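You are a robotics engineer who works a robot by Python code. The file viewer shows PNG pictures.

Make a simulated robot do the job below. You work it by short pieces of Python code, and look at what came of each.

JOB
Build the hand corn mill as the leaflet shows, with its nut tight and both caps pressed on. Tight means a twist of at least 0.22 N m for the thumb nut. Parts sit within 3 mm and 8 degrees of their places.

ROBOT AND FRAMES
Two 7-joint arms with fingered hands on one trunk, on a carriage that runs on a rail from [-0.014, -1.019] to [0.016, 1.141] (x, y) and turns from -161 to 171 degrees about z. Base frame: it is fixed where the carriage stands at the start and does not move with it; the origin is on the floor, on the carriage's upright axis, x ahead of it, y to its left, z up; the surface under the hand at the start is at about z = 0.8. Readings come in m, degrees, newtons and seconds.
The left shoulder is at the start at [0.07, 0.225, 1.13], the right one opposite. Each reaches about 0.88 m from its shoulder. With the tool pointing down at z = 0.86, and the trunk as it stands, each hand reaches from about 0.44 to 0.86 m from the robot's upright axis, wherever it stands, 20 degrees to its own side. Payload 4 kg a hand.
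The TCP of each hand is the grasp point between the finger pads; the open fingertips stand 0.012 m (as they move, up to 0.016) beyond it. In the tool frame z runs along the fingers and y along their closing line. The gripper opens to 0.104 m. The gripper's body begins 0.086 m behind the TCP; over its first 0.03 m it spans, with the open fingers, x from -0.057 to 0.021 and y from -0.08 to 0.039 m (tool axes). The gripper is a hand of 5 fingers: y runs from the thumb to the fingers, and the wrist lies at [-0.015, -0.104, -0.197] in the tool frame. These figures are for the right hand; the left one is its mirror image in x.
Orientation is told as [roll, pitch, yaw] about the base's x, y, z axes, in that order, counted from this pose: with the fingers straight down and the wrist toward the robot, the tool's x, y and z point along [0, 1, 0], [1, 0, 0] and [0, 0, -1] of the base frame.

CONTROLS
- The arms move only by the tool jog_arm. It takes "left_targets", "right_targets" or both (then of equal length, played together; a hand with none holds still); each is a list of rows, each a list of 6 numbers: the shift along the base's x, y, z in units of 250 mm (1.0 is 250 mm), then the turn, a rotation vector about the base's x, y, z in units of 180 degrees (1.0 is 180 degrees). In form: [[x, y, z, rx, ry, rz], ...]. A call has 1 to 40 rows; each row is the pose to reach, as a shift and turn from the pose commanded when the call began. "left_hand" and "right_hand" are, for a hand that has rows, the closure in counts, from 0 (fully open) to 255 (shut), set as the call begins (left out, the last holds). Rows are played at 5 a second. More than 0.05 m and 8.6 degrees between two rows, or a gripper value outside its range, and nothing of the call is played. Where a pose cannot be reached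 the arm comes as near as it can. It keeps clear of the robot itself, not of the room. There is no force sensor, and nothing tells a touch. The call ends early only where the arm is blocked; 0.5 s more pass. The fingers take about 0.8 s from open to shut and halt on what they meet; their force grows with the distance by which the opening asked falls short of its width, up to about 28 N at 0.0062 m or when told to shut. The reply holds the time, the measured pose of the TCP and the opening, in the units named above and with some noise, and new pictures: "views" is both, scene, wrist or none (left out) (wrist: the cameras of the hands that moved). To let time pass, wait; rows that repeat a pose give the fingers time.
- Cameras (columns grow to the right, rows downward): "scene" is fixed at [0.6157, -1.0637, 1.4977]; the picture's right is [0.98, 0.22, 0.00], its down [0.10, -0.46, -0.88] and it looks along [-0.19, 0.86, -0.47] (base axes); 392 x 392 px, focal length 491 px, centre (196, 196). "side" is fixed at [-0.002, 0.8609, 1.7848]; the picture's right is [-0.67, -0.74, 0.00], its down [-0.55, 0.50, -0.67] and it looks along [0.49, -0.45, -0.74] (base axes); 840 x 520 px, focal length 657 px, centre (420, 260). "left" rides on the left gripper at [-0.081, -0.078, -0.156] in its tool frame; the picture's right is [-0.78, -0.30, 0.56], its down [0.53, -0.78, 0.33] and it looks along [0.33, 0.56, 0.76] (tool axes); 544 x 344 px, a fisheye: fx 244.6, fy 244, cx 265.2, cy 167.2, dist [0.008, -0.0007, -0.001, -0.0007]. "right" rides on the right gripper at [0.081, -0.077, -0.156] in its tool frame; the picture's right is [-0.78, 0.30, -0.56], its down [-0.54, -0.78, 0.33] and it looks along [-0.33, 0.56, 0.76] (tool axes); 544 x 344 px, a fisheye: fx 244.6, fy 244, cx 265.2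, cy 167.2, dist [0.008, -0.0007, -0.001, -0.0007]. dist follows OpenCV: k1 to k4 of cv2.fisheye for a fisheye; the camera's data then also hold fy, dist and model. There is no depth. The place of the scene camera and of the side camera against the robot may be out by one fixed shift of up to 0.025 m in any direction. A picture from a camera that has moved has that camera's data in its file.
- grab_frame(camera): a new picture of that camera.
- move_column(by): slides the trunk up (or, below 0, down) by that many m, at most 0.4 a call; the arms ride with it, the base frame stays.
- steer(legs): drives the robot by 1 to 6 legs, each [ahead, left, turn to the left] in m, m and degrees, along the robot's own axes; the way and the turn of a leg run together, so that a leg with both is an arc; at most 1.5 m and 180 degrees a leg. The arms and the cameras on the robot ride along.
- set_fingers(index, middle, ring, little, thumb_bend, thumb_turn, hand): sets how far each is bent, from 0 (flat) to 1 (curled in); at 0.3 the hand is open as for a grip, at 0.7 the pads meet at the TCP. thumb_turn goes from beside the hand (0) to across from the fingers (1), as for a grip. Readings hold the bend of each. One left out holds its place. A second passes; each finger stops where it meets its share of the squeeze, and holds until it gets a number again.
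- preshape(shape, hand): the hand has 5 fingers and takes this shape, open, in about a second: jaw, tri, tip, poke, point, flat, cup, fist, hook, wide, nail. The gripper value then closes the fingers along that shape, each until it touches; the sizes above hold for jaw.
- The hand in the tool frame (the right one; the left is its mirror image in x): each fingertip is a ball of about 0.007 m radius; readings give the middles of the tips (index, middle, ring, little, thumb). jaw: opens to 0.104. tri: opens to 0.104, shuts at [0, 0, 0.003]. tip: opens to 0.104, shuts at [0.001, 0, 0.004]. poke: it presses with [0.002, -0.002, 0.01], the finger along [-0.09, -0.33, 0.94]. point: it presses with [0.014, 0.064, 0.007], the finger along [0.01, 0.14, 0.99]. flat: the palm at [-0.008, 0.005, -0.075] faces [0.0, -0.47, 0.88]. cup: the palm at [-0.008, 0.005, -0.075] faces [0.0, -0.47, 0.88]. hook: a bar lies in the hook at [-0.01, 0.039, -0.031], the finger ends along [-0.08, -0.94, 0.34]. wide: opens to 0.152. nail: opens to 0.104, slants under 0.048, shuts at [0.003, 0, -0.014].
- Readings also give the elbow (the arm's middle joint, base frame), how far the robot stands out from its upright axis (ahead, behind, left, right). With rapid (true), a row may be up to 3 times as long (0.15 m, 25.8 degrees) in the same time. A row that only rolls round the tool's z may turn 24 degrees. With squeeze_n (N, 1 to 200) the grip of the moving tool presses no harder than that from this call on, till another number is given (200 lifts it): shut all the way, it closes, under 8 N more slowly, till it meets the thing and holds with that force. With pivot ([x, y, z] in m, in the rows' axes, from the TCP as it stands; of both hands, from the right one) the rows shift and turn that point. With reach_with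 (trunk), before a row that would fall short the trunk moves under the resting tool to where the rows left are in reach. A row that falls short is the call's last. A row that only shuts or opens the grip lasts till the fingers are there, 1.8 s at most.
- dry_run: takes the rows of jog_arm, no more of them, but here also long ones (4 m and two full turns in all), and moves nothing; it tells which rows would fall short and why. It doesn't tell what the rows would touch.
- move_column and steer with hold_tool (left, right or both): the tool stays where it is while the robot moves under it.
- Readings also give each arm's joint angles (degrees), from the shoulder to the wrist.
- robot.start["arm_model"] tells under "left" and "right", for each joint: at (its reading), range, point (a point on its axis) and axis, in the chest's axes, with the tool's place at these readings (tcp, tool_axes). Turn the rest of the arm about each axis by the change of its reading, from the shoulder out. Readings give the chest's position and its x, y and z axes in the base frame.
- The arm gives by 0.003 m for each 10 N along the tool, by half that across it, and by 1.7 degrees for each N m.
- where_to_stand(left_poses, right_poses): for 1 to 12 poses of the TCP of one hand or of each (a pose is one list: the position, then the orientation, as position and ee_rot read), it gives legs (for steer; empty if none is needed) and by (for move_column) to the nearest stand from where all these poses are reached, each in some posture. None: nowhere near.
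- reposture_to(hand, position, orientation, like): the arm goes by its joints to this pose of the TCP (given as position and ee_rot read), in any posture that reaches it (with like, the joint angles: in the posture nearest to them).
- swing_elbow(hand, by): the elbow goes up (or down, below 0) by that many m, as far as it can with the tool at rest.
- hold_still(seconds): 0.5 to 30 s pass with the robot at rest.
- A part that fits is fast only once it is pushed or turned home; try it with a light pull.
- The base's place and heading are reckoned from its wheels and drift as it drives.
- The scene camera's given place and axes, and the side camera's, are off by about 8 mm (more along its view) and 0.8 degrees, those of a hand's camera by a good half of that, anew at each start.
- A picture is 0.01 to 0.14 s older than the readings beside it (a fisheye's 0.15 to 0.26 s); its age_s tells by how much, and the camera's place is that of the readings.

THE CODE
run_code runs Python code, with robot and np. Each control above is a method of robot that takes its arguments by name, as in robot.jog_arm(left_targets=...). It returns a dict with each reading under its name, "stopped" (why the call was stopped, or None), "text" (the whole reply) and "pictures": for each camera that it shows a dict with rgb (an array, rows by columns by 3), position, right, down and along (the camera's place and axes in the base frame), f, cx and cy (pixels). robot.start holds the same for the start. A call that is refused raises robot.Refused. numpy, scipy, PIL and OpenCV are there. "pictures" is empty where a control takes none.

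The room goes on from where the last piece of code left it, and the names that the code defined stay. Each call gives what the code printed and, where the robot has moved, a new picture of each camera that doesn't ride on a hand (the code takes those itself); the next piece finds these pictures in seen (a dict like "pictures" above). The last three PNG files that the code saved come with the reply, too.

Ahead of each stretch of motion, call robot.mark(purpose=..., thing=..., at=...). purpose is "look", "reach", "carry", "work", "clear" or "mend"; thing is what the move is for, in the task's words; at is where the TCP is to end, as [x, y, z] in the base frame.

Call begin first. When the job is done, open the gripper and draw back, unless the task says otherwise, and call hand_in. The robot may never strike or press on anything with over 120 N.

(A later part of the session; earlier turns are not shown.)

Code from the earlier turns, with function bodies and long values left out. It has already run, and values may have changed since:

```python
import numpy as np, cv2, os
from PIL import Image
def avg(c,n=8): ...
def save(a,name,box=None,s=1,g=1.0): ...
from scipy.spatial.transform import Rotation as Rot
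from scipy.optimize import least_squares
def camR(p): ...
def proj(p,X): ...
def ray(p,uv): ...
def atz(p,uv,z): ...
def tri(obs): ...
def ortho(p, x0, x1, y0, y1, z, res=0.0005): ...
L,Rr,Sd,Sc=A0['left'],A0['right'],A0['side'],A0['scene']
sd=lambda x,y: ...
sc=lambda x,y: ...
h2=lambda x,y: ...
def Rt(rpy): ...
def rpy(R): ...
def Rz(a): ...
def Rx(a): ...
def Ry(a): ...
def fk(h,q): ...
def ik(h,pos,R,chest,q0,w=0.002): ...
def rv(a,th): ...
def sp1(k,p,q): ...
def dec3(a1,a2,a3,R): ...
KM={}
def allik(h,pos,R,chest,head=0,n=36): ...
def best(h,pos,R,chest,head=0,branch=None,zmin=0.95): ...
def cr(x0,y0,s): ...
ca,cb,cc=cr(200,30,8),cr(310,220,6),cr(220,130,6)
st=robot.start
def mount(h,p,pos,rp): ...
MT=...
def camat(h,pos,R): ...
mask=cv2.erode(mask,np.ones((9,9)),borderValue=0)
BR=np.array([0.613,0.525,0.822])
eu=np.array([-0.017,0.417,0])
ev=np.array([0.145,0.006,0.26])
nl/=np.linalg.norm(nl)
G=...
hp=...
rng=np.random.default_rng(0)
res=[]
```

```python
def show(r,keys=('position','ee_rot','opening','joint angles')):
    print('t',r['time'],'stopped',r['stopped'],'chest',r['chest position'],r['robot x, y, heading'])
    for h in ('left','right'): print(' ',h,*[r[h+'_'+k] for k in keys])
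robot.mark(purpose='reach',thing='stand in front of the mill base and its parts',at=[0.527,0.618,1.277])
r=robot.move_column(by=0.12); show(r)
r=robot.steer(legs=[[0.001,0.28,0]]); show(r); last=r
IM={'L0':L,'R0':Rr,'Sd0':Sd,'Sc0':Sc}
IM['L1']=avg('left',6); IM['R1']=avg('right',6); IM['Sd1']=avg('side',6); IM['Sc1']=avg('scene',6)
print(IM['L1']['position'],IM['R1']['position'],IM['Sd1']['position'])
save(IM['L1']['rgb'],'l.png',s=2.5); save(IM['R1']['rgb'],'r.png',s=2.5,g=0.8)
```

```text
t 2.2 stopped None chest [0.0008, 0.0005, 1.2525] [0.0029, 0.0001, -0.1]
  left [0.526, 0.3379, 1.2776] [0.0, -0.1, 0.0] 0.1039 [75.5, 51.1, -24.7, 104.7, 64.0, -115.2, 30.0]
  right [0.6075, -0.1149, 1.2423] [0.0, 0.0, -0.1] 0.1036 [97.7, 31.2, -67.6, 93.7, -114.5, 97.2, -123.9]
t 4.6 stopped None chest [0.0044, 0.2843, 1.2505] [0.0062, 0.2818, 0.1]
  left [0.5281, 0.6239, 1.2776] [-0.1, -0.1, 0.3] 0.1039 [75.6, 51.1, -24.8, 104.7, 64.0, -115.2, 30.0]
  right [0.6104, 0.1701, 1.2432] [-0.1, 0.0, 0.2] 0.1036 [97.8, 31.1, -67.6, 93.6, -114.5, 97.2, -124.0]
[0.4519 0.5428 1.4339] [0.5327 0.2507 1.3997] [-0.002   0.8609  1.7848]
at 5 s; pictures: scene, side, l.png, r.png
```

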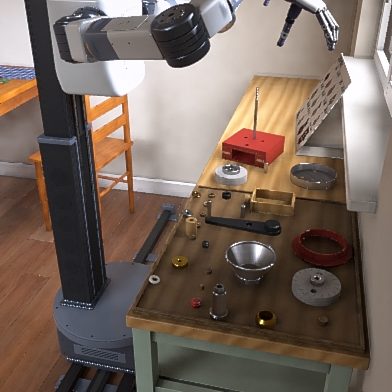

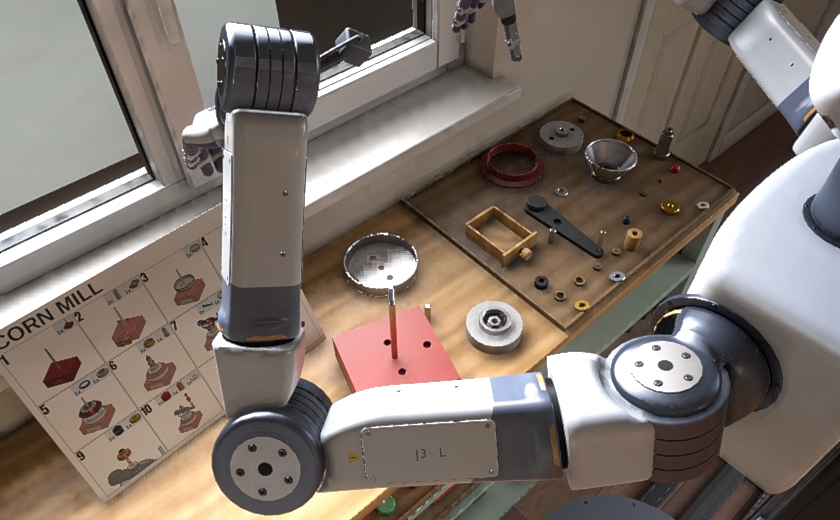

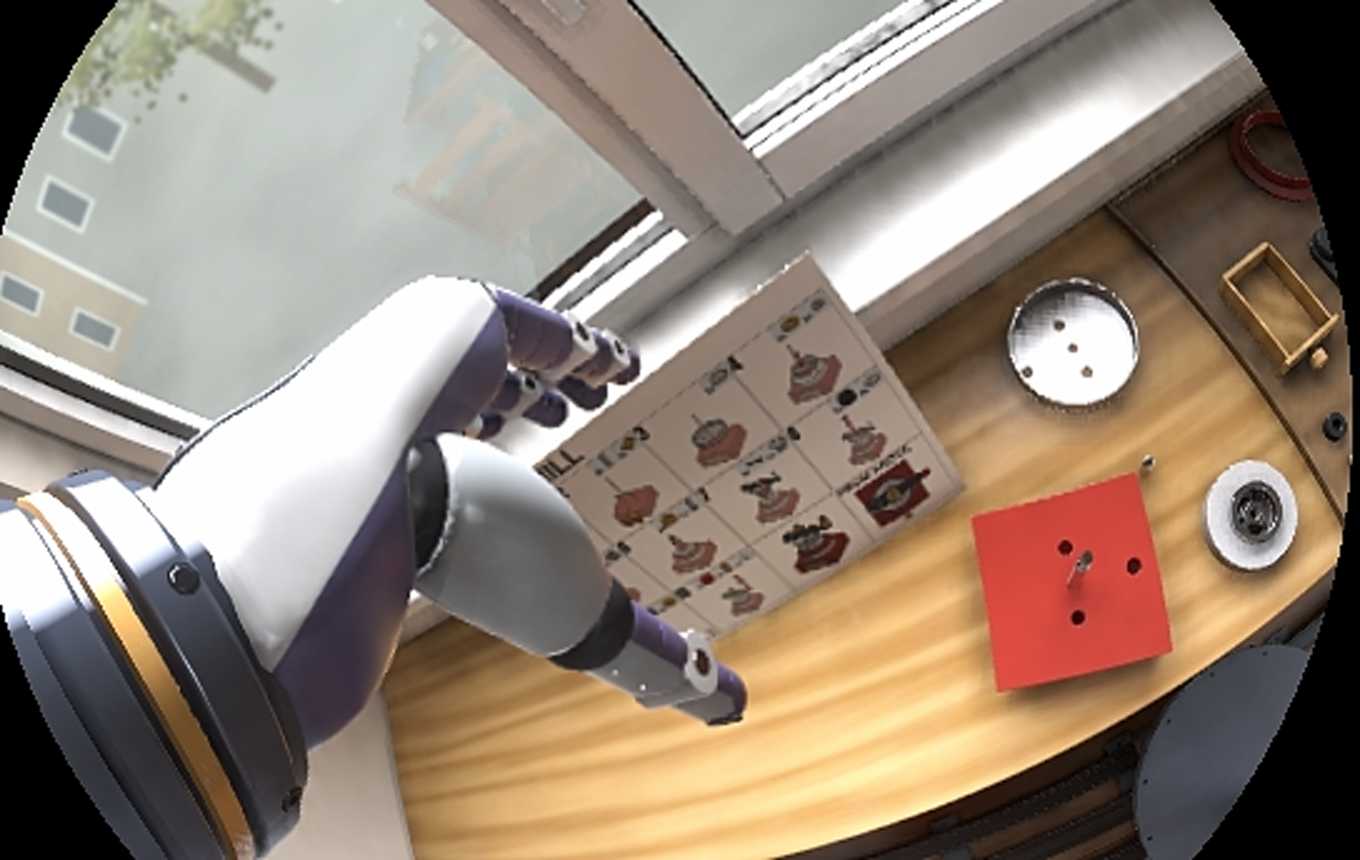

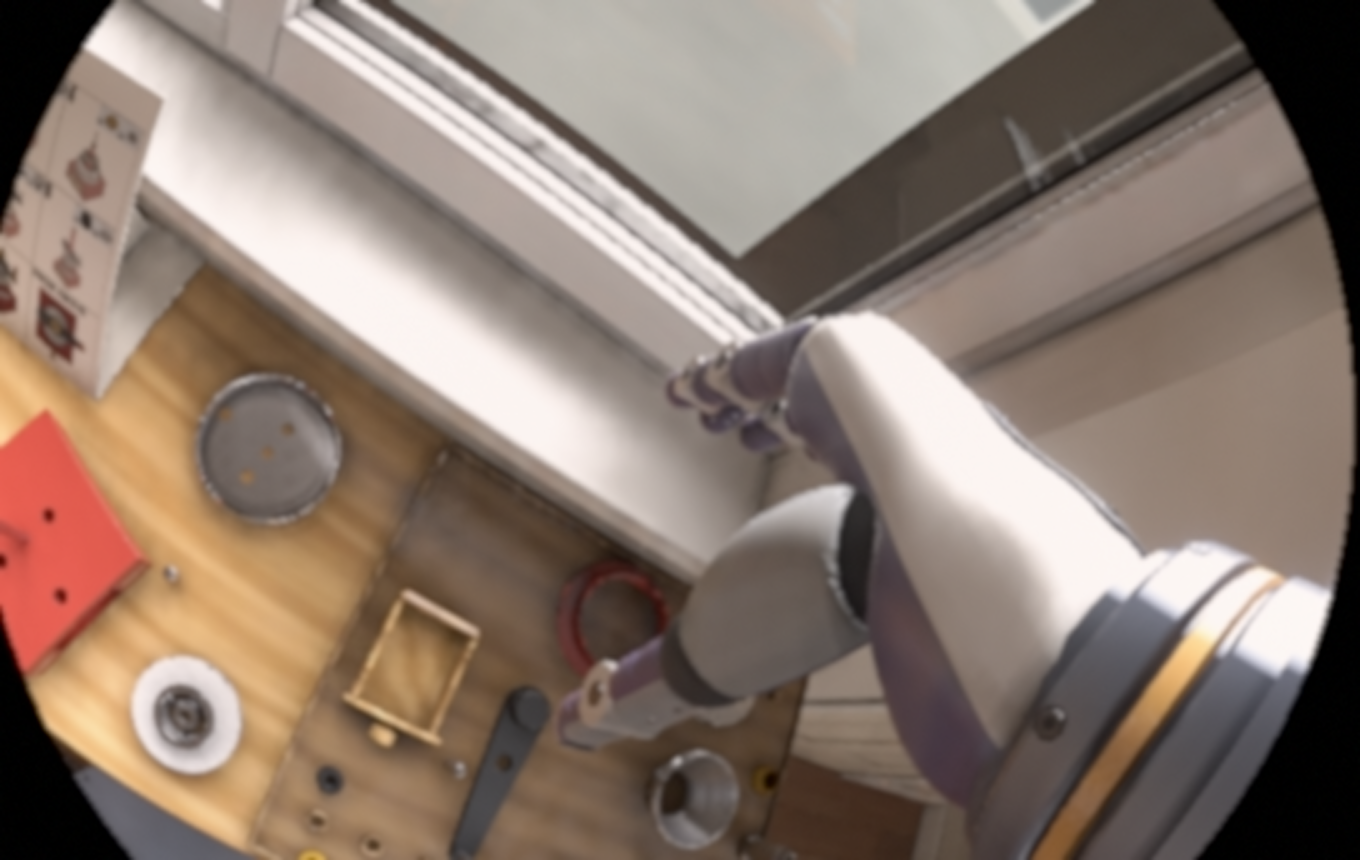

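```python
from scipy.ndimage import map_coordinates, gaussian_filter1d
CAL={k:np.zeros(6) for k in ['L','R','Sd','Sc']}; CAL['stand0']=np.zeros(3)
def ckey(n): return n[:2] if n[0]=='S' else n[0]
def cam(n,V=None):
    V=V or {}; p=dict(IM[n]); k=ckey(n); c=V.get('cal'+k,CAL[k]); R=camR(p); pos=np.array(p['position'])+R@c[:3]; R=R@Rot.from_rotvec(c[3:]).as_matrix()
    if n in('L0','R0'):
        s=V.get('calstand0',CAL['stand0']); Z=rv([0,0,1],s[2]); pos=Z@pos+[s[0],s[1],0]; R=Z@R
    p.update(position=pos,right=R[:,0],down=R[:,1],along=R[:,2]); return p
def circ(c,r,n=36,R=None,a0=0,a1=360):
    a=np.radians(np.linspace(a0,a1,n,endpoint=False)); P=np.stack([np.cos(a),np.sin(a),0*a],1); T=np.stack([-np.sin(a),np.cos(a),0*a],1)
    if R is not None: P=P@R.T; T=T@R.T
    return np.array(c)+r*P,T
def seg(a,b,n=12,m=0.06):
    a=np.array(a,float);b=np.array(b,float); t=np.linspace(m,1-m,n)[:,None]; return a+(b-a)*t,np.tile((b-a)/np.linalg.norm(b-a),(n,1))
def sil(a,b,r,o,n=10,r2=None):
    a=np.array(a,float);b=np.array(b,float); ax=(b-a)/np.linalg.norm(b-a); v=o-a; v=v-ax*(v@ax); d=np.linalg.norm(v); v/=d; w=np.cross(ax,v)
    r2=r if r2 is None else r2; out=[]
    for s in (1,-1):
        u=v*(r/d)+s*w*np.sqrt(max(1-(r/d)**2,0)); out.append(seg(a+r*u,b+r2*u,n,0.02))
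    return cat(*out)
def near(c,r,o,n=18,half=80):
    a=np.degrees(np.arctan2(o[1]-c[1],o[0]-c[0])); return circ(c,r,n,None,a-half+half/n,a+half+half/n)
def cat(*l): return np.vstack([x[0] for x in l]),np.vstack([x[1] for x in l])
PAR={}; FN={}; MEAS={}; PRI={}
def edges(n,f,part,w=2.5,thr=6,keep=None):
    p=cam(n); P,T=FN[f][part](PAR[f],p['position']); uv=proj(p,P); t=proj(p,P+T*1e-4)-uv; t/=np.linalg.norm(t,axis=1)[:,None]; nn=np.stack([t[:,1],-t[:,0]],1)
    s=np.arange(-w-1.5,w+1.51,0.25); img=p['rgb']; prof=0
    for o in(-0.6,0,0.6):
        X=uv[:,None,:]+nn[:,None,:]*s[None,:,None]+t[:,None,:]*o
        prof=prof+np.stack([map_coordinates(img[...,c],[X[...,1],X[...,0]],order=1,mode='nearest') for c in range(3)],-1)/3
    g=np.linalg.norm(gaussian_filter1d(prof,2.0,axis=1,order=1),axis=2)*4/1.73
    idx=[];m=[];Hh,Ww=img.shape[:2]; ins=np.abs(s)<=w
    for i in range(len(P)):
        if not(3<uv[i,0]<Ww-4 and 3<uv[i,1]<Hh-4): continue
        if p.get('model')=='fisheye' and (np.hypot(uv[i,0]-265,uv[i,1]-167)>265): continue
        if keep is not None and not keep(uv[i],P[i]): continue
        gi=g[i]*ins*np.exp(-0.25*(s/w)**2); j=np.argmax(gi)
        if g[i,j]<thr or g[i,j]<g[i,j-1]-1e-9 and g[i,j-1]<g[i,j-2] or g[i,j]<g[i,j+1] and g[i,j+1]<g[i,j+2]: continue
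        den=g[i,j-1]-2*g[i,j]+g[i,j+1]; dj=np.clip(0.5*(g[i,j-1]-g[i,j+1])/den,-1,1) if den<0 else 0
        idx.append(i); m.append(uv[i]+nn[i]*(s[j]+dj*0.25))
    if idx: MEAS[(n,f,part)]=(np.array(idx),np.array(m),nn[idx])
    else: MEAS.pop((n,f,part),None)
def click(n,f,part,uv):
    MEAS[(n,f,part)]=(np.array([0,0]),np.array([uv,uv],float),np.eye(2))
CPRI={'L':[.004]*3+[.008]*3,'R':[.004]*3+[.008]*3,'Sd':[.02]*3+[.014]*3,'Sc':[.02]*3+[.014]*3,'stand0':[.005,.005,.005]}
def solve(fs,cals=(),verbose=True,imgs=None,sig=0.35):
    keys=[('cal'+c,CAL[c]) for c in cals]+[(f,PAR[f]) for f in fs]; x0=np.concatenate([v for k,v in keys]); ms=[k for k in MEAS if k[1] in fs and (imgs is None or k[0] in imgs)]
    def un(x):
        V={};i=0
        for k,v in keys: V[k]=x[i:i+len(v)]; i+=len(v)
        return V
    def rs(V):
        C={n:cam(n,V) for n in set(k[0] for k in ms)}; out=[]
        for k in ms:
            i,m,nn=MEAS[k]; P,_=FN[k[1]][k[2]](V[k[1]],C[k[0]]['position']); out.append(((proj(C[k[0]],P[i])-m)*nn).sum(1))
        return out
    def f(x):
        V=un(x); e=np.concatenate(rs(V))/sig; e=np.sign(e)*np.sqrt(2*np.log1p(e*e/2))
        pr=[V['cal'+c]/np.array(CPRI[c]) for c in cals]+[(V[k]-PRI[k][0])/PRI[k][1] for k in fs if k in PRI]
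        return np.concatenate([e]+pr)
    s=least_squares(f,x0,x_scale='jac',max_nfev=40); V=un(s.x)
    try: sd_=un(np.sqrt(np.diag(np.linalg.inv(s.jac.T@s.jac))))
    except Exception: sd_=un(s.x*0)
    for c in cals: CAL[c]=V['cal'+c].copy()
    for k in fs: PAR[k]=V[k].copy()
    if verbose:
        for k,_ in keys: print(k,V[k],'+-',sd_[k]*1000)
        E={}
        for k,e in zip(ms,rs(V)): E.setdefault(k[0],[]).append(e)
        print({k:(len(np.concatenate(v)),round(float(np.median(np.abs(np.concatenate(v)))),2)) for k,v in E.items()})
def view(n,fs=(),box=None,s=None,g=0.8,ctr=None,half=60,pts=None,meas=True):
    p=cam(n); Hh,Ww=p['rgb'].shape[:2]
    if ctr is not None:
        u,v=np.round(proj(p,ctr)[0]).astype(int); box=(u-half,v-half,u+half,v+half)
    box=box or (0,0,Ww,Hh); s=s or max(1,int(1000/max(box[2]-box[0],box[3]-box[1])))
    M=np.float32([[s,0,(-box[0]+.5)*s-.5],[0,s,(-box[1]+.5)*s-.5]])
    a=cv2.warpAffine(np.float32(255*(np.clip(p['rgb'],0,255)/255.)**g),M,(int((box[2]-box[0])*s),int((box[3]-box[1])*s)),flags=cv2.INTER_CUBIC)
    a=np.clip(a,0,255).astype(np.uint8).copy(); tf=lambda uv:tuple(int(x) for x in np.clip(np.round((np.array(uv)-box[:2]+.5)*s-.5),-9999,9999))
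    for f in fs:
        for part,fn in FN[f].items():
            if meas and (n,f,part) not in MEAS and any(k[0]==n and k[1]==f for k in MEAS): continue
            for uv in proj(p,fn(PAR[f],p['position'])[0]): cv2.circle(a,tf(uv),1,(0,255,0),-1)
            if meas and (n,f,part) in MEAS:
                for uv in MEAS[(n,f,part)][1]: cv2.circle(a,tf(uv),1,(255,0,255),-1)
    if pts is not None:
        for uv in proj(p,pts): cv2.drawMarker(a,tf(uv),(0,255,255),cv2.MARKER_CROSS,9,1)
    cv2.putText(a,'%s x0=%d y0=%d s=%g'%(n,box[0],box[1],s),(4,14),0,0.5,(255,255,0),1)
    return a
def sheet(l,name,cols=3):
    h=max(a.shape[0] for a in l); w=max(a.shape[1] for a in l); cols=min(cols,len(l)); rows=-(-len(l)//cols); o=np.zeros((rows*h,cols*w,3),np.uint8)
    for i,a in enumerate(l): o[i//cols*h:i//cols*h+a.shape[0],i%cols*w:i%cols*w+a.shape[1]]=a
    Image.fromarray(o).save(name)
# base: cx,cy,ztop,yaw(rad; local x = along dowels, local -y = front),half side,hole dist,hole r,outlet dist,outlet r,rod r,rod top z, table z
def bl(v,x,y,z=0): return np.array([v[0],v[1],v[2]+z])+rv([0,0,1],v[3])@np.array([x,y,0])
PAR['base']=np.array([0.470,0.485,0.880,np.radians(-18),0.079,0.030,0.006,0.056,0.0065,0.004,1.056,0.821])
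pt=lambda X:(np.array([X]),np.array([[1.,0,0]]))
FN['base']={'F':lambda v,o:seg(bl(v,-v[4],-v[4]),bl(v,v[4],-v[4])),'B':lambda v,o:seg(bl(v,-v[4],v[4]),bl(v,v[4],v[4])),
 'Lf':lambda v,o:seg(bl(v,-v[4],-v[4]),bl(v,-v[4],v[4])),'Rt':lambda v,o:seg(bl(v,v[4],-v[4]),bl(v,v[4],v[4])),
 'h1':lambda v,o:circ(bl(v,v[5],0),v[6],12),'h2':lambda v,o:circ(bl(v,-v[5],0),v[6],12),'h3':lambda v,o:circ(bl(v,0,-v[7]),v[8],12),
 'rod':lambda v,o:sil(bl(v,0,0,0.01),bl(v,0,0,0.135),v[9],o),
 'cFR':lambda v,o:pt(bl(v,v[4],-v[4])),'cFL':lambda v,o:pt(bl(v,-v[4],-v[4])),'cBL':lambda v,o:pt(bl(v,-v[4],v[4])),'cBR':lambda v,o:pt(bl(v,v[4],v[4])),
 'bFL':lambda v,o:pt(bl(v,-v[4],-v[4],v[11]-v[2])),'top':lambda v,o:pt([v[0],v[1],v[10]])}
PRI['base']=(PAR['base'].copy(),np.array([.02,.02,.02,.2,.01,.005,.002,.005,.002,.001,.02,.02]))
c25=cr(0,0,2.5)
for n,d in {'Sd0':dict(cFR=cb(657,515),cFL=cb(903,950),cBL=cb(343,1172),cBR=cb(132,708),bFL=cb(890,1058)),
 'Sc0':dict(cFR=ca(527,978),cFL=ca(178,903),cBL=ca(350,786),cBR=ca(680,852),bFL=ca(177,1025),top=ca(459,456)),
 'L0':dict(cFR=cc(672,722),cFL=cc(708,1216),cBL=cc(266,1195),bFL=cc(758,1172),top=cc(97,1051)),
 'L1':dict(cFR=c25(1138,474),cFL=c25(1171,650),cBL=c25(998,691),cBR=c25(972,517)),
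 'R1':dict(cFR=c25(146,562),cBR=c25(47,410))}.items():
    for k,uv in d.items(): click(n,'base',k,uv)
def addpt(f,obs):
    PAR[f]=tri([(cam(n),uv) for n,uv in obs.items()])[0]; FN[f]={'p':lambda v,o:pt(v)}
    for n,uv in obs.items(): click(n,f,'p',uv)
addpt('p_crankhole',{'L0':h2(985,305),'R0':h2(177,493),'Sd0':sd(388,657),'Sc0':sc(645,720),'R1':c25(505,763)})
addpt('p_bed',{'L0':h2(1000,92),'R0':h2(463,447),'Sd0':sd(411,197),'Sc0':sc(986,990)})
addpt('p_spacer',{'L0':h2(920,461),'R0':h2(8,480),'Sd0':sd(308,953),'Sc0':sc(533,568),'R1':c25(330,779),'L1':c25(1336,426)})
addpt('p_pan',{'Sd0':cb(427,286),'Sc0':ca(902,1196),'L0':cc(642,317),'L1':c25(1072,348),'R1':c25(268,453),'R0':h2(37,182)})
addpt('p_pan2',{'Sd0':cb(376,228),'L0':cc(619,245),'L1':c25(1059,325),'R1':c25(288,429),'R0':h2(57,164)})
addpt('p_pan3',{'Sd0':cb(480,345),'Sc0':ca(821,1180),'L0':cc(667,388),'L1':c25(1087,372),'R1':c25(247,478),'R0':h2(16,201)})
addpt('p_sleeve',{'R0':h2(525,667),'Sd0':sd(945,197),'Sc0':sc(497,1033)})
addpt('p_grip',{'R0':h2(175,675),'Sd0':sd(773,715),'Sc0':sc(357,697)})
addpt('p_leafTR',{'Sd0':(248,188),'Sc0':ca(1215,420),'L1':c25(808,251),'R1':c25(162,100)})
addpt('p_leafBR',{'Sd0':cb(93,712),'Sc0':ca(765,997),'L0':cc(318,660),'L1':c25(964,488),'R1':c25(99,398)})
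FS=[k for k in PAR]
solve(FS,['L','R','Sd','Sc','stand0'],sig=1.0); solve(FS,['L','R','Sd','Sc','stand0'])
sheet([view(n,['base'],ctr=PAR['base'][:3]+[0,0,0.02],half=h,s=s,meas=False) for n,h,s in [('L0',65,4),('L1',52,5),('R1',65,4),('Sd0',87,3),('Sc1',52,5)]],'a.png')
```

```text
calL [ 0.0015  0.0035  0.0002 -0.0042  0.0024  0.0022] +- [3.2239 3.2817 3.0273 5.054  4.8311 4.6316]
calR [ 0.0038 -0.0029 -0.0014 -0.0013  0.0048  0.0016] +- [3.2411 3.2371 3.0508 5.6173 5.6285 4.9319]
calSd [ 0.0003  0.0033  0.0159 -0.0051 -0.0047  0.0033] +- [7.4619 8.1507 7.5563 6.4206 6.1441 5.4105]
calSc [ 0.0038  0.0034  0.0047 -0.0055  0.0033 -0.0049] +- [ 8.9877  9.9097 12.8323  6.2105  5.7222  6.6093]
calstand0 [-0.0002  0.0035  0.0021] +- [1.7137 2.7771 2.9891]
base [ 0.4725  0.4912  0.8672 -0.3178  0.0792  0.03    0.006   0.056   0.0065  0.004   1.0477  0.811 ] +- [3.7167 3.7324 5.0532 6.7964 0.7593 5.     2.     5.     2.     1.     4.0981 5.6519]
p_crankhole [0.5187 0.0188 0.8254] +- [4.2107 5.0146 5.1953]
p_bed [ 0.6888 -0.199   0.8473] +- [5.0033 6.4888 5.2665]
p_spacer [0.436  0.1644 0.8279] +- [4.0078 4.3501 5.1832]
p_pan [0.6759 0.3538 0.8091] +- [4.3205 4.0526 5.5584]
p_pan2 [0.7061 0.3498 0.8105] +- [4.5442 4.0966 5.8635]
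p_pan3 [0.6445 0.3575 0.81  ] +- [4.2121 4.0146 5.5231]
p_sleeve [ 0.5019 -0.322   0.8875] +- [4.9912 7.2994 5.1699]
p_grip [ 0.3801 -0.0408  0.8549] +- [4.5086 5.3082 5.1666]
p_leafTR [0.7617 0.5381 1.0707] +- [4.4578 3.8536 4.5137]
p_leafBR [0.6168 0.5331 0.8082] +- [4.2853 4.0889 5.8998]
{'Sd0': (30, 0.18), 'Sc0': (30, 0.17), 'L0': (24, 0.21), 'L1': (20, 0.22), 'R1': (18, 0.28), 'R0': (16, 0.12)}
calL [ 0.0021  0.0047 -0.0003 -0.0018  0.0029  0.0023] +- [2.978  3.059  2.8494 3.5259 3.2366 3.8238]
calR [ 0.0044 -0.0042 -0.0011 -0.0038  0.0052 -0.001 ] +- [3.0104 2.9777 2.8592 4.2481 4.1474 4.0311]
calSd [ 0.0001  0.0045  0.0165 -0.0043 -0.0039  0.0035] +- [4.9768 5.1229 5.5184 3.5394 4.0452 3.9989]
calSc [ 0.0037  0.0051  0.0032 -0.0049  0.0029 -0.0044] +- [ 7.3881  5.8825 10.2099  3.6228  4.3564  3.8098]
calstand0 [-0.0005  0.0039  0.0011] +- [1.3687 2.1485 1.5686]
base [ 0.4721  0.4905  0.8669 -0.3187  0.0791  0.03    0.006   0.056   0.0065  0.004   1.0473  0.8105] +- [3.254  3.1253 4.3536 4.8413 0.5338 5.     2.     5.     2.     1.     3.3998 4.5903]
p_crankhole [0.5179 0.0175 0.8248] +- [3.6595 4.4154 4.1063]
p_bed [ 0.689  -0.2004  0.8466] +- [4.3447 5.5791 3.9804]
p_spacer [0.4353 0.1635 0.8275] +- [3.4376 3.8208 4.1949]
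p_pan [0.6758 0.3526 0.8084] +- [3.5288 3.4372 4.513 ]
p_pan2 [0.706  0.3487 0.8096] +- [3.6157 3.4767 4.579 ]
p_pan3 [0.6443 0.3565 0.8093] +- [3.4658 3.4008 4.4938]
p_sleeve [ 0.5016 -0.3239  0.8871] +- [4.451  6.1645 3.797 ]
p_grip [ 0.3797 -0.0417  0.8542] +- [3.85   4.6522 3.9912]
p_leafTR [0.7622 0.5369 1.0696] +- [3.6769 3.2834 3.6916]
p_leafBR [0.6156 0.5325 0.8083] +- [3.5054 3.2623 4.7538]
{'Sd0': (30, 0.11), 'Sc0': (30, 0.13), 'L0': (24, 0.18), 'L1': (20, 0.16), 'R1': (18, 0.24), 'R0': (16, 0.11)}
at 5 s; pictures: a.png
```

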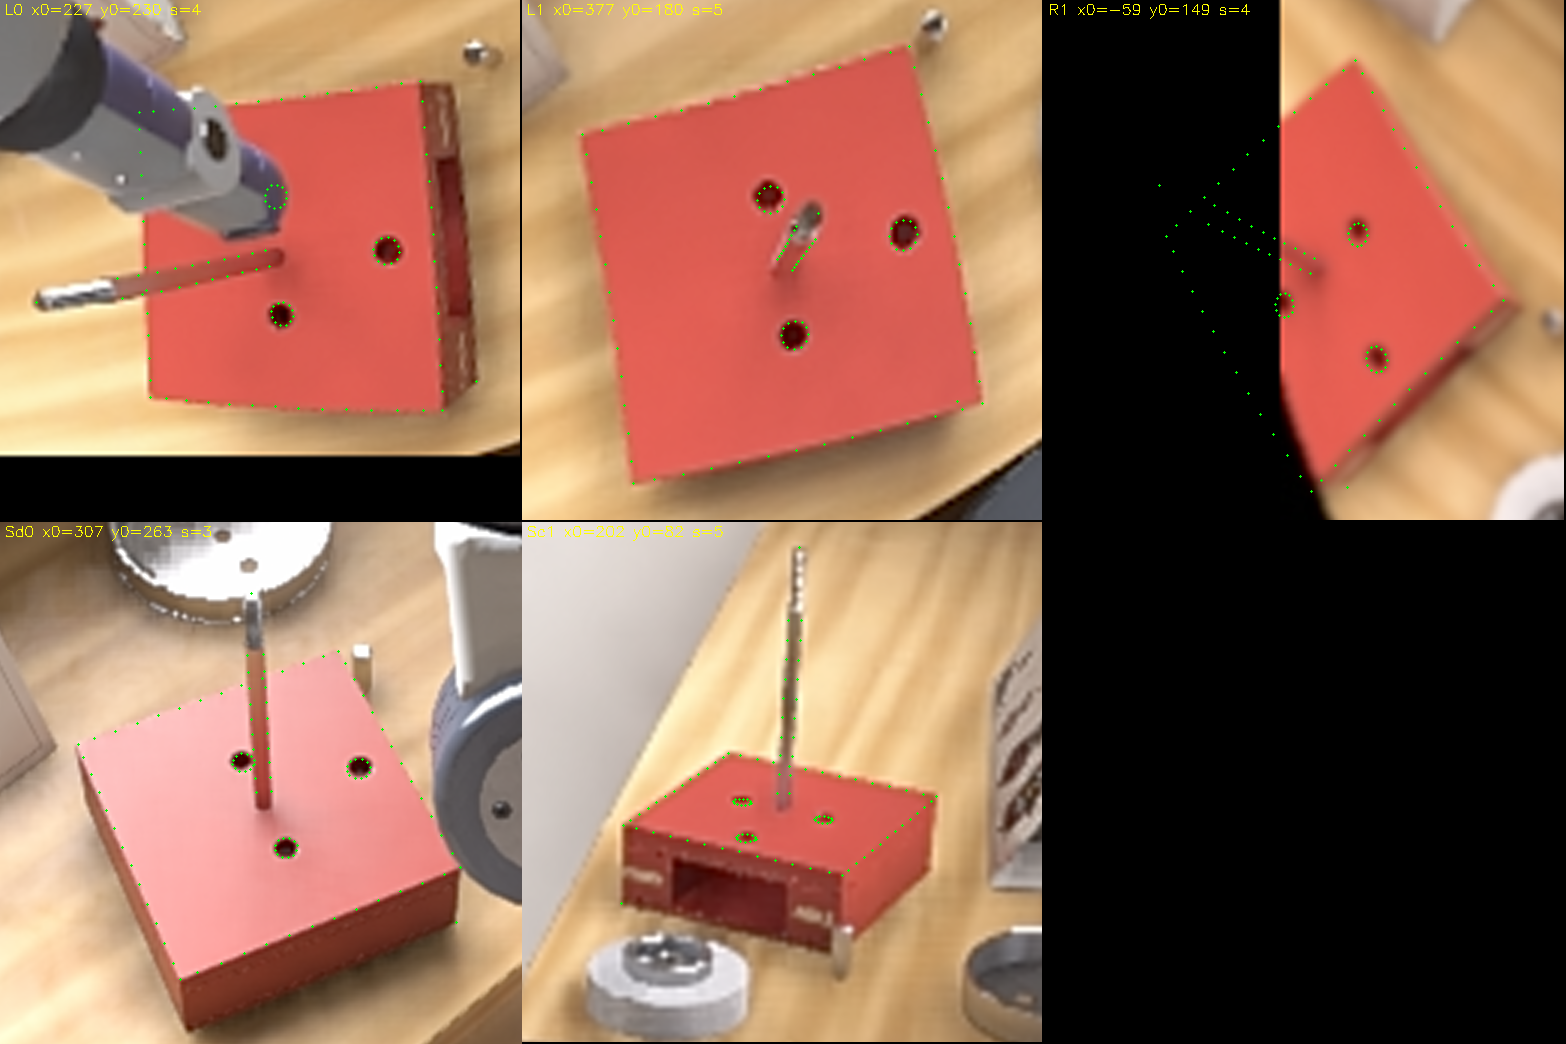

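```python
from scipy.spatial.transform import Slerp
# upright cylinder: x,y,ztop,r,zbot
def addcyl(f,x,y,zt,r,zb,pri=None,parts=('top','sil','bot')):
    PAR[f]=np.array([x,y,zt,r,zb],float)
    F={'top':lambda v,o:circ(v[:3],v[3],max(16,min(48,int(r*1500)))),'sil':lambda v,o:sil([v[0],v[1],v[4]+0.002],[v[0],v[1],v[2]-0.002],v[3],o,6),'bot':lambda v,o:near([v[0],v[1],v[4]],v[3],o,14,70)}
    FN[f]={k:F[k] for k in parts}; PRI[f]=(PAR[f].copy(),np.array(pri or [.02,.02,.01,.005,.01]))
def meas(ns,f,parts=None,**k):
    for n in ns:
        for p_ in (parts or FN[f]): edges(n,f,p_,**k)
X=tri([(cam('L0'),cc(1073,863)),(cam('L1'),c25(1256,511)),(cam('R1'),c25(184,713)),(cam('Sc0'),ca(253,1116))]); print(X)
addcyl('runner',X[0][0],X[0][1],0.836,0.05,0.8105,parts=('top','bot'))
addcyl('hub',X[0][0],X[0][1],0.85,0.027,0.836,parts=('top',))
X=tri([(cam('Sd0'),cb(705,515)),(cam('Sc0'),ca(530,1068)),(cam('L0'),cc(755,678))]); print(X)
addcyl('d1',*X[0],0.005,0.8105)
X=tri([(cam('L0'),h2(971,342)),(cam('R0'),h2(117,486)),(cam('Sd0'),sd(365,702)),(cam('Sc0'),sc(617,630))]); print(X)
addcyl('d2',*X[0],0.005,0.8135)
meas(['L0','L1','R1','Sd1'],'base',['F','B','Lf','Rt','h1','h2','h3'],w=1.5); meas(['Sd0','Sc1'],'base',['F','B','Lf','Rt','h1','h2','h3','rod'],w=1.5); meas(['L0'],'base',['rod'],w=1.5)
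for k in [('L0','base','h1'),('Sd1','base','Lf'),('Sd1','base','B')]: MEAS.pop(k,None)
meas(['L0','L1','R1','Sd1','Sc1'],'runner',['top'],w=2); meas(['Sd1','Sc1'],'runner',['bot'],w=2)
FS=[k for k in PAR if k not in('hub','d1','d2')]
solve(FS,['L','R','Sd','Sc','stand0'])
sheet([view(n,['runner','hub','d1'],ctr=[0.47,0.33,0.83],half=h,s=s) for n,h,s in [('L0',52,5),('L1',43,6),('R1',52,5),('Sd1',65,4),('Sc1',37,7)]],'a.png')
```

```text
(array([0.4275, 0.301 , 0.8392]), [np.float64(0.0009139349559043532), np.float64(0.0017722845953554583), np.float64(0.002832582286140027), np.float64(0.0007423307470272294)])
(array([0.5276, 0.3667, 0.8406]), [np.float64(0.0007694397226356823), np.float64(0.0005028272265186831), np.float64(0.0003699375038040765)])
(array([0.4955, 0.0644, 0.8483]), [np.float64(0.00045066181037533545), np.float64(0.000703489288440357), np.float64(0.0009673613116089281), np.float64(0.0008053435278873267)])
calL [ 0.0024  0.005  -0.0013 -0.0001 -0.0007  0.0042] +- [2.8797 2.8892 2.6917 2.7855 2.0634 3.439 ]
calR [ 0.0051 -0.0052 -0.0015 -0.0036  0.0057 -0.0011] +- [2.8889 2.864  2.7052 3.3259 3.0747 3.6827]
calSd [-0.0054  0.0088  0.0166 -0.0009 -0.0007  0.0017] +- [4.1916 3.5871 4.5633 1.9396 3.0804 3.3589]
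calSc [ 0.005   0.0047  0.0011 -0.0055  0.0029 -0.0041] +- [7.0911 4.3454 7.8628 1.9407 3.989  2.605 ]
calstand0 [0.0001 0.0034 0.0006] +- [1.2747 1.5173 1.0457]
base [ 0.4736  0.4924  0.867  -0.3158  0.0797  0.031   0.0058  0.0577  0.0063  0.0047  1.0462  0.8098] +- [2.9116 2.8517 3.2631 4.4727 0.3708 0.185  0.082  0.3057 0.1054 0.094  2.8094 3.5163]
p_crankhole [0.5192 0.0171 0.8243] +- [3.3221 3.6013 3.343 ]
p_bed [ 0.6908 -0.2016  0.8471] +- [3.9884 4.4764 3.2822]
p_spacer [0.4364 0.1639 0.8265] +- [3.078  3.2091 3.3421]
p_pan [0.6775 0.3533 0.8073] +- [3.0506 3.0706 3.4546]
p_pan2 [0.708  0.3491 0.8081] +- [3.1031 3.1102 3.5169]
p_pan3 [0.646  0.3572 0.8084] +- [3.0109 3.0335 3.4312]
p_sleeve [ 0.5032 -0.3252  0.8877] +- [4.21   4.8998 3.1453]
p_grip [ 0.3811 -0.0422  0.854 ] +- [3.5265 3.7685 3.2991]
p_leafTR [0.7636 0.539  1.0686] +- [3.2252 3.1242 2.8857]
p_leafBR [0.6169 0.5343 0.8076] +- [3.0961 2.9861 3.5601]
runner [0.4275 0.3021 0.8311 0.0498 0.8061] +- [2.9333 2.9645 3.3313 0.2466 3.4071]
{'Sd0': (126, 0.13), 'Sc0': (30, 0.09), 'L0': (155, 0.11), 'L1': (152, 0.15), 'R1': (105, 0.2), 'R0': (16, 0.16), 'Sd1': (113, 0.12), 'Sc1': (160, 0.13)}
at 5 s; pictures: a.png
```

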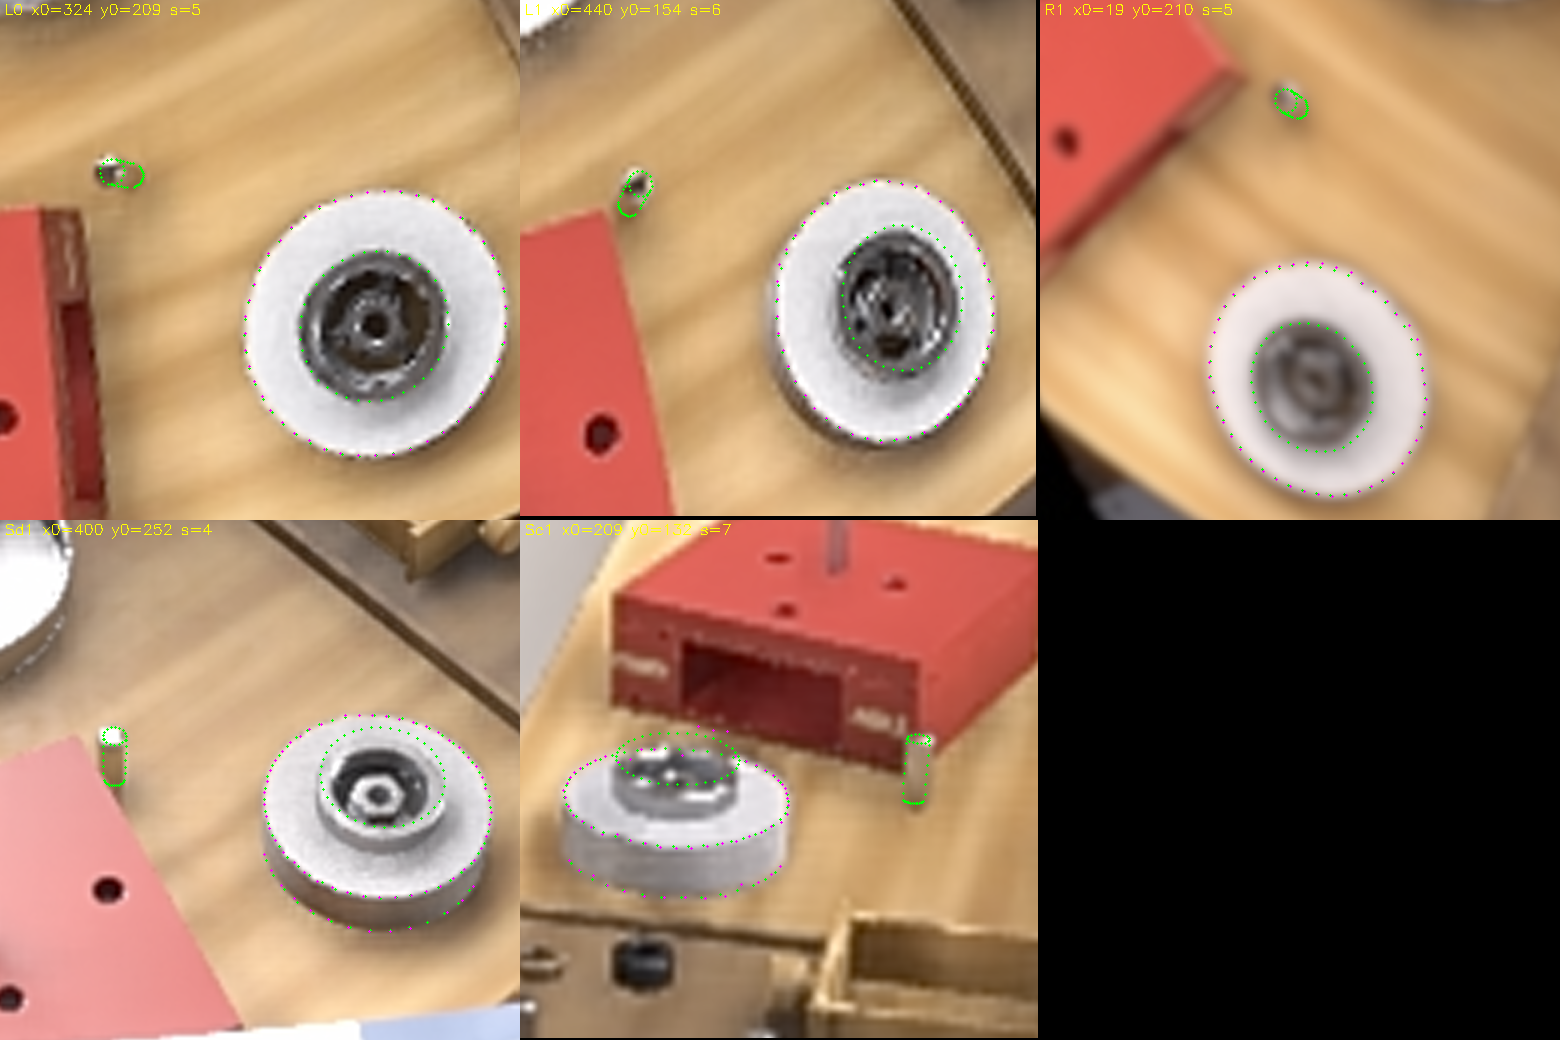

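```python
CMD={'left':(np.array([0.5296,0.6236,1.2780]),Rt((-0.05,-0.05,0.25))),'right':(np.array([0.6107,0.1699,1.2436]),Rt((-0.05,0,0.2)))}
LOG=[]
def asR(r): return np.array(r) if np.ndim(r)==2 else Rt(r)
def dense(h,wps,blend=0.04):
    P=[CMD[h][0]]+[np.array(w[0],float) for w in wps]; Rs=[CMD[h][1]]
    for w in wps: Rs.append(Rs[-1] if len(w)<2 or w[1] is None else asR(w[1]))
    ps=[P[0]];qs=[Rs[0]]
    for i in range(len(wps)):
        rvv=Rot.from_matrix(Rs[i+1]@Rs[i].T).as_rotvec(); n=max(2,int(np.ceil(max(np.linalg.norm(P[i+1]-P[i])/0.002,np.degrees(np.linalg.norm(rvv))/0.4))))
        for t in np.linspace(0,1,n+1)[1:]: ps.append(P[i]+(P[i+1]-P[i])*t); qs.append(Rot.from_rotvec(rvv*t).as_matrix()@Rs[i])
    ps=np.array(ps); qs=np.array(qs); k=int(blend/0.002); N=len(ps)
    if len(wps)>1 and k>0:
        p2=ps.copy(); q2=qs.copy()
        for i in range(N):
            m=min(k,i,N-1-i); p2[i]=ps[i-m:i+m+1].mean(0); U,S,Vt=np.linalg.svd(qs[i-m:i+m+1].mean(0)); q2[i]=U@Vt
        ps,qs=p2,q2
    return ps,qs
def plan(h,wps,step=0.04,ang=7.5,blend=0.03,n=None,ease=True):
    ps,qs=dense(h,wps,blend)
    da=np.degrees(Rot.from_matrix(qs[1:]@qs[:-1].transpose(0,2,1)).magnitude()); c=np.r_[0,np.cumsum(np.maximum(np.linalg.norm(np.diff(ps,axis=0),axis=1)/step,da/ang)+1e-9)]
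    def prof(n):
        w=np.ones(n)
        if ease and n>=4: w[0]=0.5; w[-1]=0.35; w[-2]=0.7
        return np.cumsum(w)
    if n is None:
        n=1
        while prof(n)[-1]<c[-1]-1e-6: n+=1
    t=prof(n); t=t/t[-1]*c[-1]; S=Slerp(c,Rot.from_matrix(qs))
    return [(np.array([np.interp(x,c,ps[:,j]) for j in range(3)]),S(min(x,c[-1])).as_matrix()) for x in t]
def rows(h,poses):
    p0,Q=CMD[h]; return [[float(x) for x in np.r_[(p-p0)/0.25,Rot.from_matrix(R@Q.T).as_rotvec()/np.pi]] for p,R in poses]
def mir(h,X): return np.array(X,float)*([-1,1,1] if h=='left' else 1)
def spheres(h,pos,R,open_=0.06):
    S=[(-0.015,-0.104,-0.197,0.062),(-0.015,-0.072,-0.155,0.045),(0.081,-0.077,-0.156,0.026),(0.045,-0.085,-0.17,0.015)]
    for x in(-0.04,-0.018,0.004): S+=[(x,-0.035,-0.115,0.019),(x,-0.005,-0.098,0.018),(x,0.022,-0.085,0.017)]
    for x in(0.008,-0.011,-0.028,-0.043): S+=[(x,0.03+open_*0.4,-0.045,0.01),(x,open_,-0.002 if x>-0.04 else -0.02,0.008)]
    S+=[(0,-0.045,-0.075,0.018),(0,-0.025-open_*0.5,-0.04,0.011),(0,-open_,0.002,0.008)]
    S=np.array(S); return pos+mir(h,S[:,:3])@R.T,S[:,3]
TZ=0.806; STACK=[]
def obst(X):
    v=PAR['base']; d={}
    d['table']=X[:,2]-TZ
    dz=np.maximum(X[:,2]-v[10],0); rr=np.hypot(X[:,0]-v[0],X[:,1]-v[1]); d['rod']=np.hypot(rr,dz)-0.005
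    Q=(X-v[:3])@rv([0,0,1],v[3]); d['base']=np.linalg.norm(np.maximum(np.c_[np.abs(Q[:,:2])-v[4],Q[:,2]],0),axis=1)
    d['sill']=np.linalg.norm(np.maximum(np.c_[0.73-X[:,0],-0.1-X[:,1],np.abs(X[:,2]-0.96)-0.018],0),axis=1); d['wall']=0.775-X[:,0]
    e=PAR['p_leafBR']; Y=X-e; a=Y@eu/np.linalg.norm(eu); b=Y@ev/np.linalg.norm(ev)
    d['leaf']=np.linalg.norm(np.c_[np.maximum(Y@nl,0),np.maximum(-a,0),np.maximum(b-0.3,0)],axis=1)
    for i,(r,z) in enumerate(STACK): d['stack%d'%i]=np.hypot(np.maximum(rr-r,0),np.maximum(X[:,2]-z,0))
    return d
def clear(h,poses,open_=0.06):
    out={}
    for i,(p,R) in enumerate(poses):
        X,r=spheres(h,p,R,open_)
        for k,v in obst(X).items():
            m=(v-r).min()
            if k not in out or m<out[k][0]: out[k]=(round(float(m),3),i,int((v-r).argmin()))
    return {k:v for k,v in out.items() if v[0]<0.04}
def campose(h,p):
    t,M=MT[h]; R=camR(p)@M.T; return np.array(p['position'])-R@t,R
def go(left=None,right=None,lh=None,rh=None,sq=None,dry=False,step=0.04,ang=7.5,blend=0.03,hold=0,quiet=False,ease=True,**kw):
    global last
    W={h:w for h,w in(('left',left),('right',right)) if w is not None}
    n=max(len(plan(h,w,step,ang,blend,ease=ease)) for h,w in W.items()); PL={h:plan(h,w,step,ang,blend,n,ease) for h,w in W.items()}
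    for h in PL: PL[h]+= [PL[h][-1]]*hold
    if dry:
        for h in PL: print(h,len(PL[h]),'rows',clear(h,PL[h]))
        print(robot.dry_run(**{h+'_targets':rows(h,PL[h][:40]) for h in PL})['text']); return
    for i0 in range(0,n+hold,40):
        a={h+'_targets':rows(h,PL[h][i0:i0+40]) for h in PL}
        if lh is not None: a['left_hand']=int(lh)
        if rh is not None: a['right_hand']=int(rh)
        if sq is not None: a['squeeze_n']=sq
        r=robot.jog_arm(**a,**kw); last=r
        for h in PL: CMD[h]=PL[h][i0:i0+40][-1]
        if r['stopped']: print('STOPPED',r['stopped'],r['text']); break
    LOG.append((r,dict(CMD)))
    if not quiet:
        for h in PL: rep(h)
    return r
def rep(h):
    r=last; print('t',r['time'],h,'pos',r[h+'_position'],'err mm',np.round((np.array(r[h+'_position'])-CMD[h][0])*1000,1),'rot',r[h+'_ee_rot'],'open',r[h+'_opening'],'q',r[h+'_joint angles'])
cnt=[1]
def snap(cs='LR',n=4):
    cnt[0]+=1; out=[]
    for k,c in(('L','left'),('R','right'),('D','side'),('C','scene')):
        if k in cs:
            nm={'D':'Sd','C':'Sc'}.get(k,k)+str(cnt[0]); IM[nm]=avg(c,n); out.append(nm)
            if k in 'LR':
                IM[nm]['cmd']=CMD[c]; IM[nm]['read']=last; p,R=campose(c,IM[nm]); print(nm,'tcp from cam',p,rpy(R),'minus cmd mm',np.round((p-CMD[c][0])*1000,1))
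    return out
MT['left']=(np.array([-0.0812,-0.0776,-0.1556]),MT['left'][1]); MT['right']=(np.array([0.0812,-0.0776,-0.1556]),MT['right'][1])
for h,p in(('left',L),('right',Rr)): MT[h]=(MT[h][0],KM[h]['TA'].T@camR(p))
print(MT)
for n in ['L0','L1']: p,R=campose('left',IM[n]); print(p,rpy(R))
for n in ['R0','R1']: p,R=campose('right',IM[n]); print(p,rpy(R))
wl=[((0.44,0.34,1.16),(-12,0,-15)),((0.4275,0.302,0.98),(-22,0,-22))]
wr=[((0.58,0.08,1.02),(10,0,30))]
go(wl,wr,dry=True)
```

```text
{'left': (array([-0.0812, -0.0776, -0.1556]), array([[-0.776 ,  0.5346,  0.3345],
       [-0.2954, -0.7768,  0.5561],
       [ 0.5572,  0.3328,  0.7608]])), 'right': (array([ 0.0812, -0.0776, -0.1556]), array([[-0.7762, -0.535 , -0.3336],
       [ 0.2965, -0.7767,  0.5557],
       [-0.5564,  0.3324,  0.7616]]))}
[0.5259 0.3381 1.1575] [-0.0057  0.0057 -0.    ]
[0.5293 0.6238 1.2781] [-0.1353  0.0181  0.1218]
[ 0.6056 -0.116   1.1245] [0.     0.0057 0.0229]
[0.6105 0.1694 1.2442] [-0.1042  0.0185  0.1571]
left 14 rows {}
right 14 rows {}
every row is in reach
left fingertips at the last pose, as now bent (base frame): [[0.477, 0.273, 0.979], [0.484, 0.287, 0.972], [0.491, 0.302, 0.969], [0.496, 0.323, 0.981], [0.371, 0.322, 0.978]]
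right fingertips at the last pose, as now bent (base frame): [[0.627, 0.114, 1.018], [0.636, 0.1, 1.015], [0.645, 0.085, 1.016], [0.652, 0.068, 1.032], [0.529, 0.05, 1.018]]
at 5 s; pictures: scene, side
```

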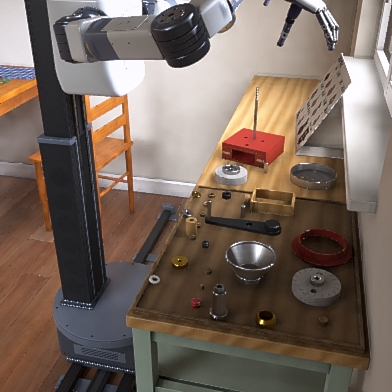

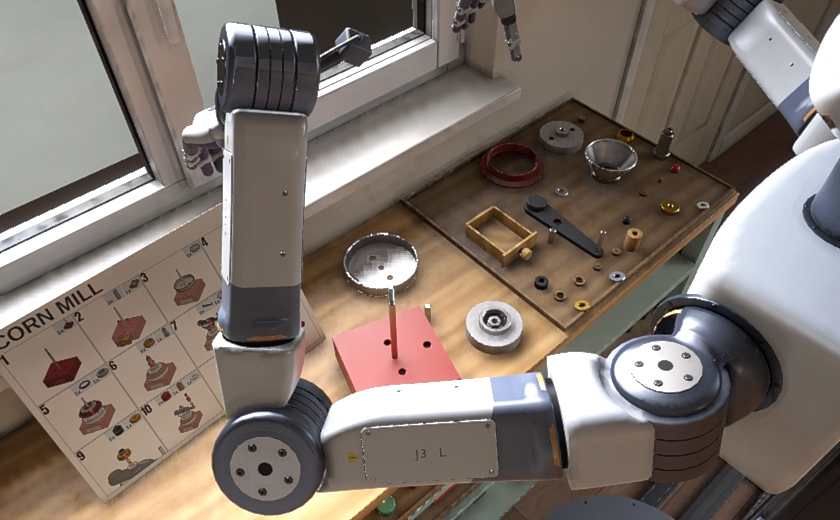

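```python
robot.mark(purpose='reach',thing='runner stone (it blocks the drawer slot)',at=[0.4275,0.302,0.98])
r=go(wl,wr); show(r)
print(r['left_elbow'],r['right_elbow'])
r=robot.preshape(shape='wide',hand='left'); last=r; print(r['left_fingertips'],r['left_bend'],r['left_opening'])
ns=snap('LRD')
sheet([view(ns[0],['base','runner','d1'],s=2.5)],'l.png'); sheet([view(ns[1],['base','runner','d1','d2'],s=2.5)],'r.png')
```

```text
t 7.8 left pos [0.4263, 0.3001, 0.9794] err mm [-1.2 -1.9 -0.6] rot [-21.7, 0.2, -22.1] open 0.1039 q [48.4, 41.1, -62.9, 130.2, 44.0, -69.7, 63.7]
t 7.8 right pos [0.5805, 0.0784, 1.0198] err mm [ 0.5 -1.6 -0.2] rot [9.8, -0.1, 29.9] open 0.1036 q [67.5, 56.7, -66.3, 102.1, -100.9, 58.8, -164.2]
t 7.8 stopped None chest [0.0035, 0.2824, 1.2468] [0.0062, 0.282, 0.1]
  left [0.4263, 0.3001, 0.9794] [-21.7, 0.2, -22.1] 0.1039 [48.4, 41.1, -62.9, 130.2, 44.0, -69.7, 63.7]
  right [0.5805, 0.0784, 1.0198] [9.8, -0.1, 29.9] 0.1036 [67.5, 56.7, -66.3, 102.1, -100.9, 58.8, -164.2]
[0.2779, 0.7191, 1.0754] [0.2679, -0.2168, 1.175]
[[-0.0061, 0.0817, -0.0142], [0.0115, 0.0822, -0.0119], [0.0282, 0.0789, -0.0126], [0.0446, 0.0748, -0.0356], [-0.0009, -0.0829, -0.0133]] [0.15, 0.17, 0.16, 0.03, 0.0, 1.0] 0.151
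L2 tcp from cam [0.4273 0.2989 0.98  ] [-21.8419   0.2387 -22.0483] minus cmd mm [-0.2 -3.1  0. ]
R2 tcp from cam [0.5799 0.0772 1.0201] [ 9.7868 -0.0227 29.8535] minus cmd mm [-0.1 -2.8  0.1]
at 9 s; pictures: scene, side, l.png, r.png
```

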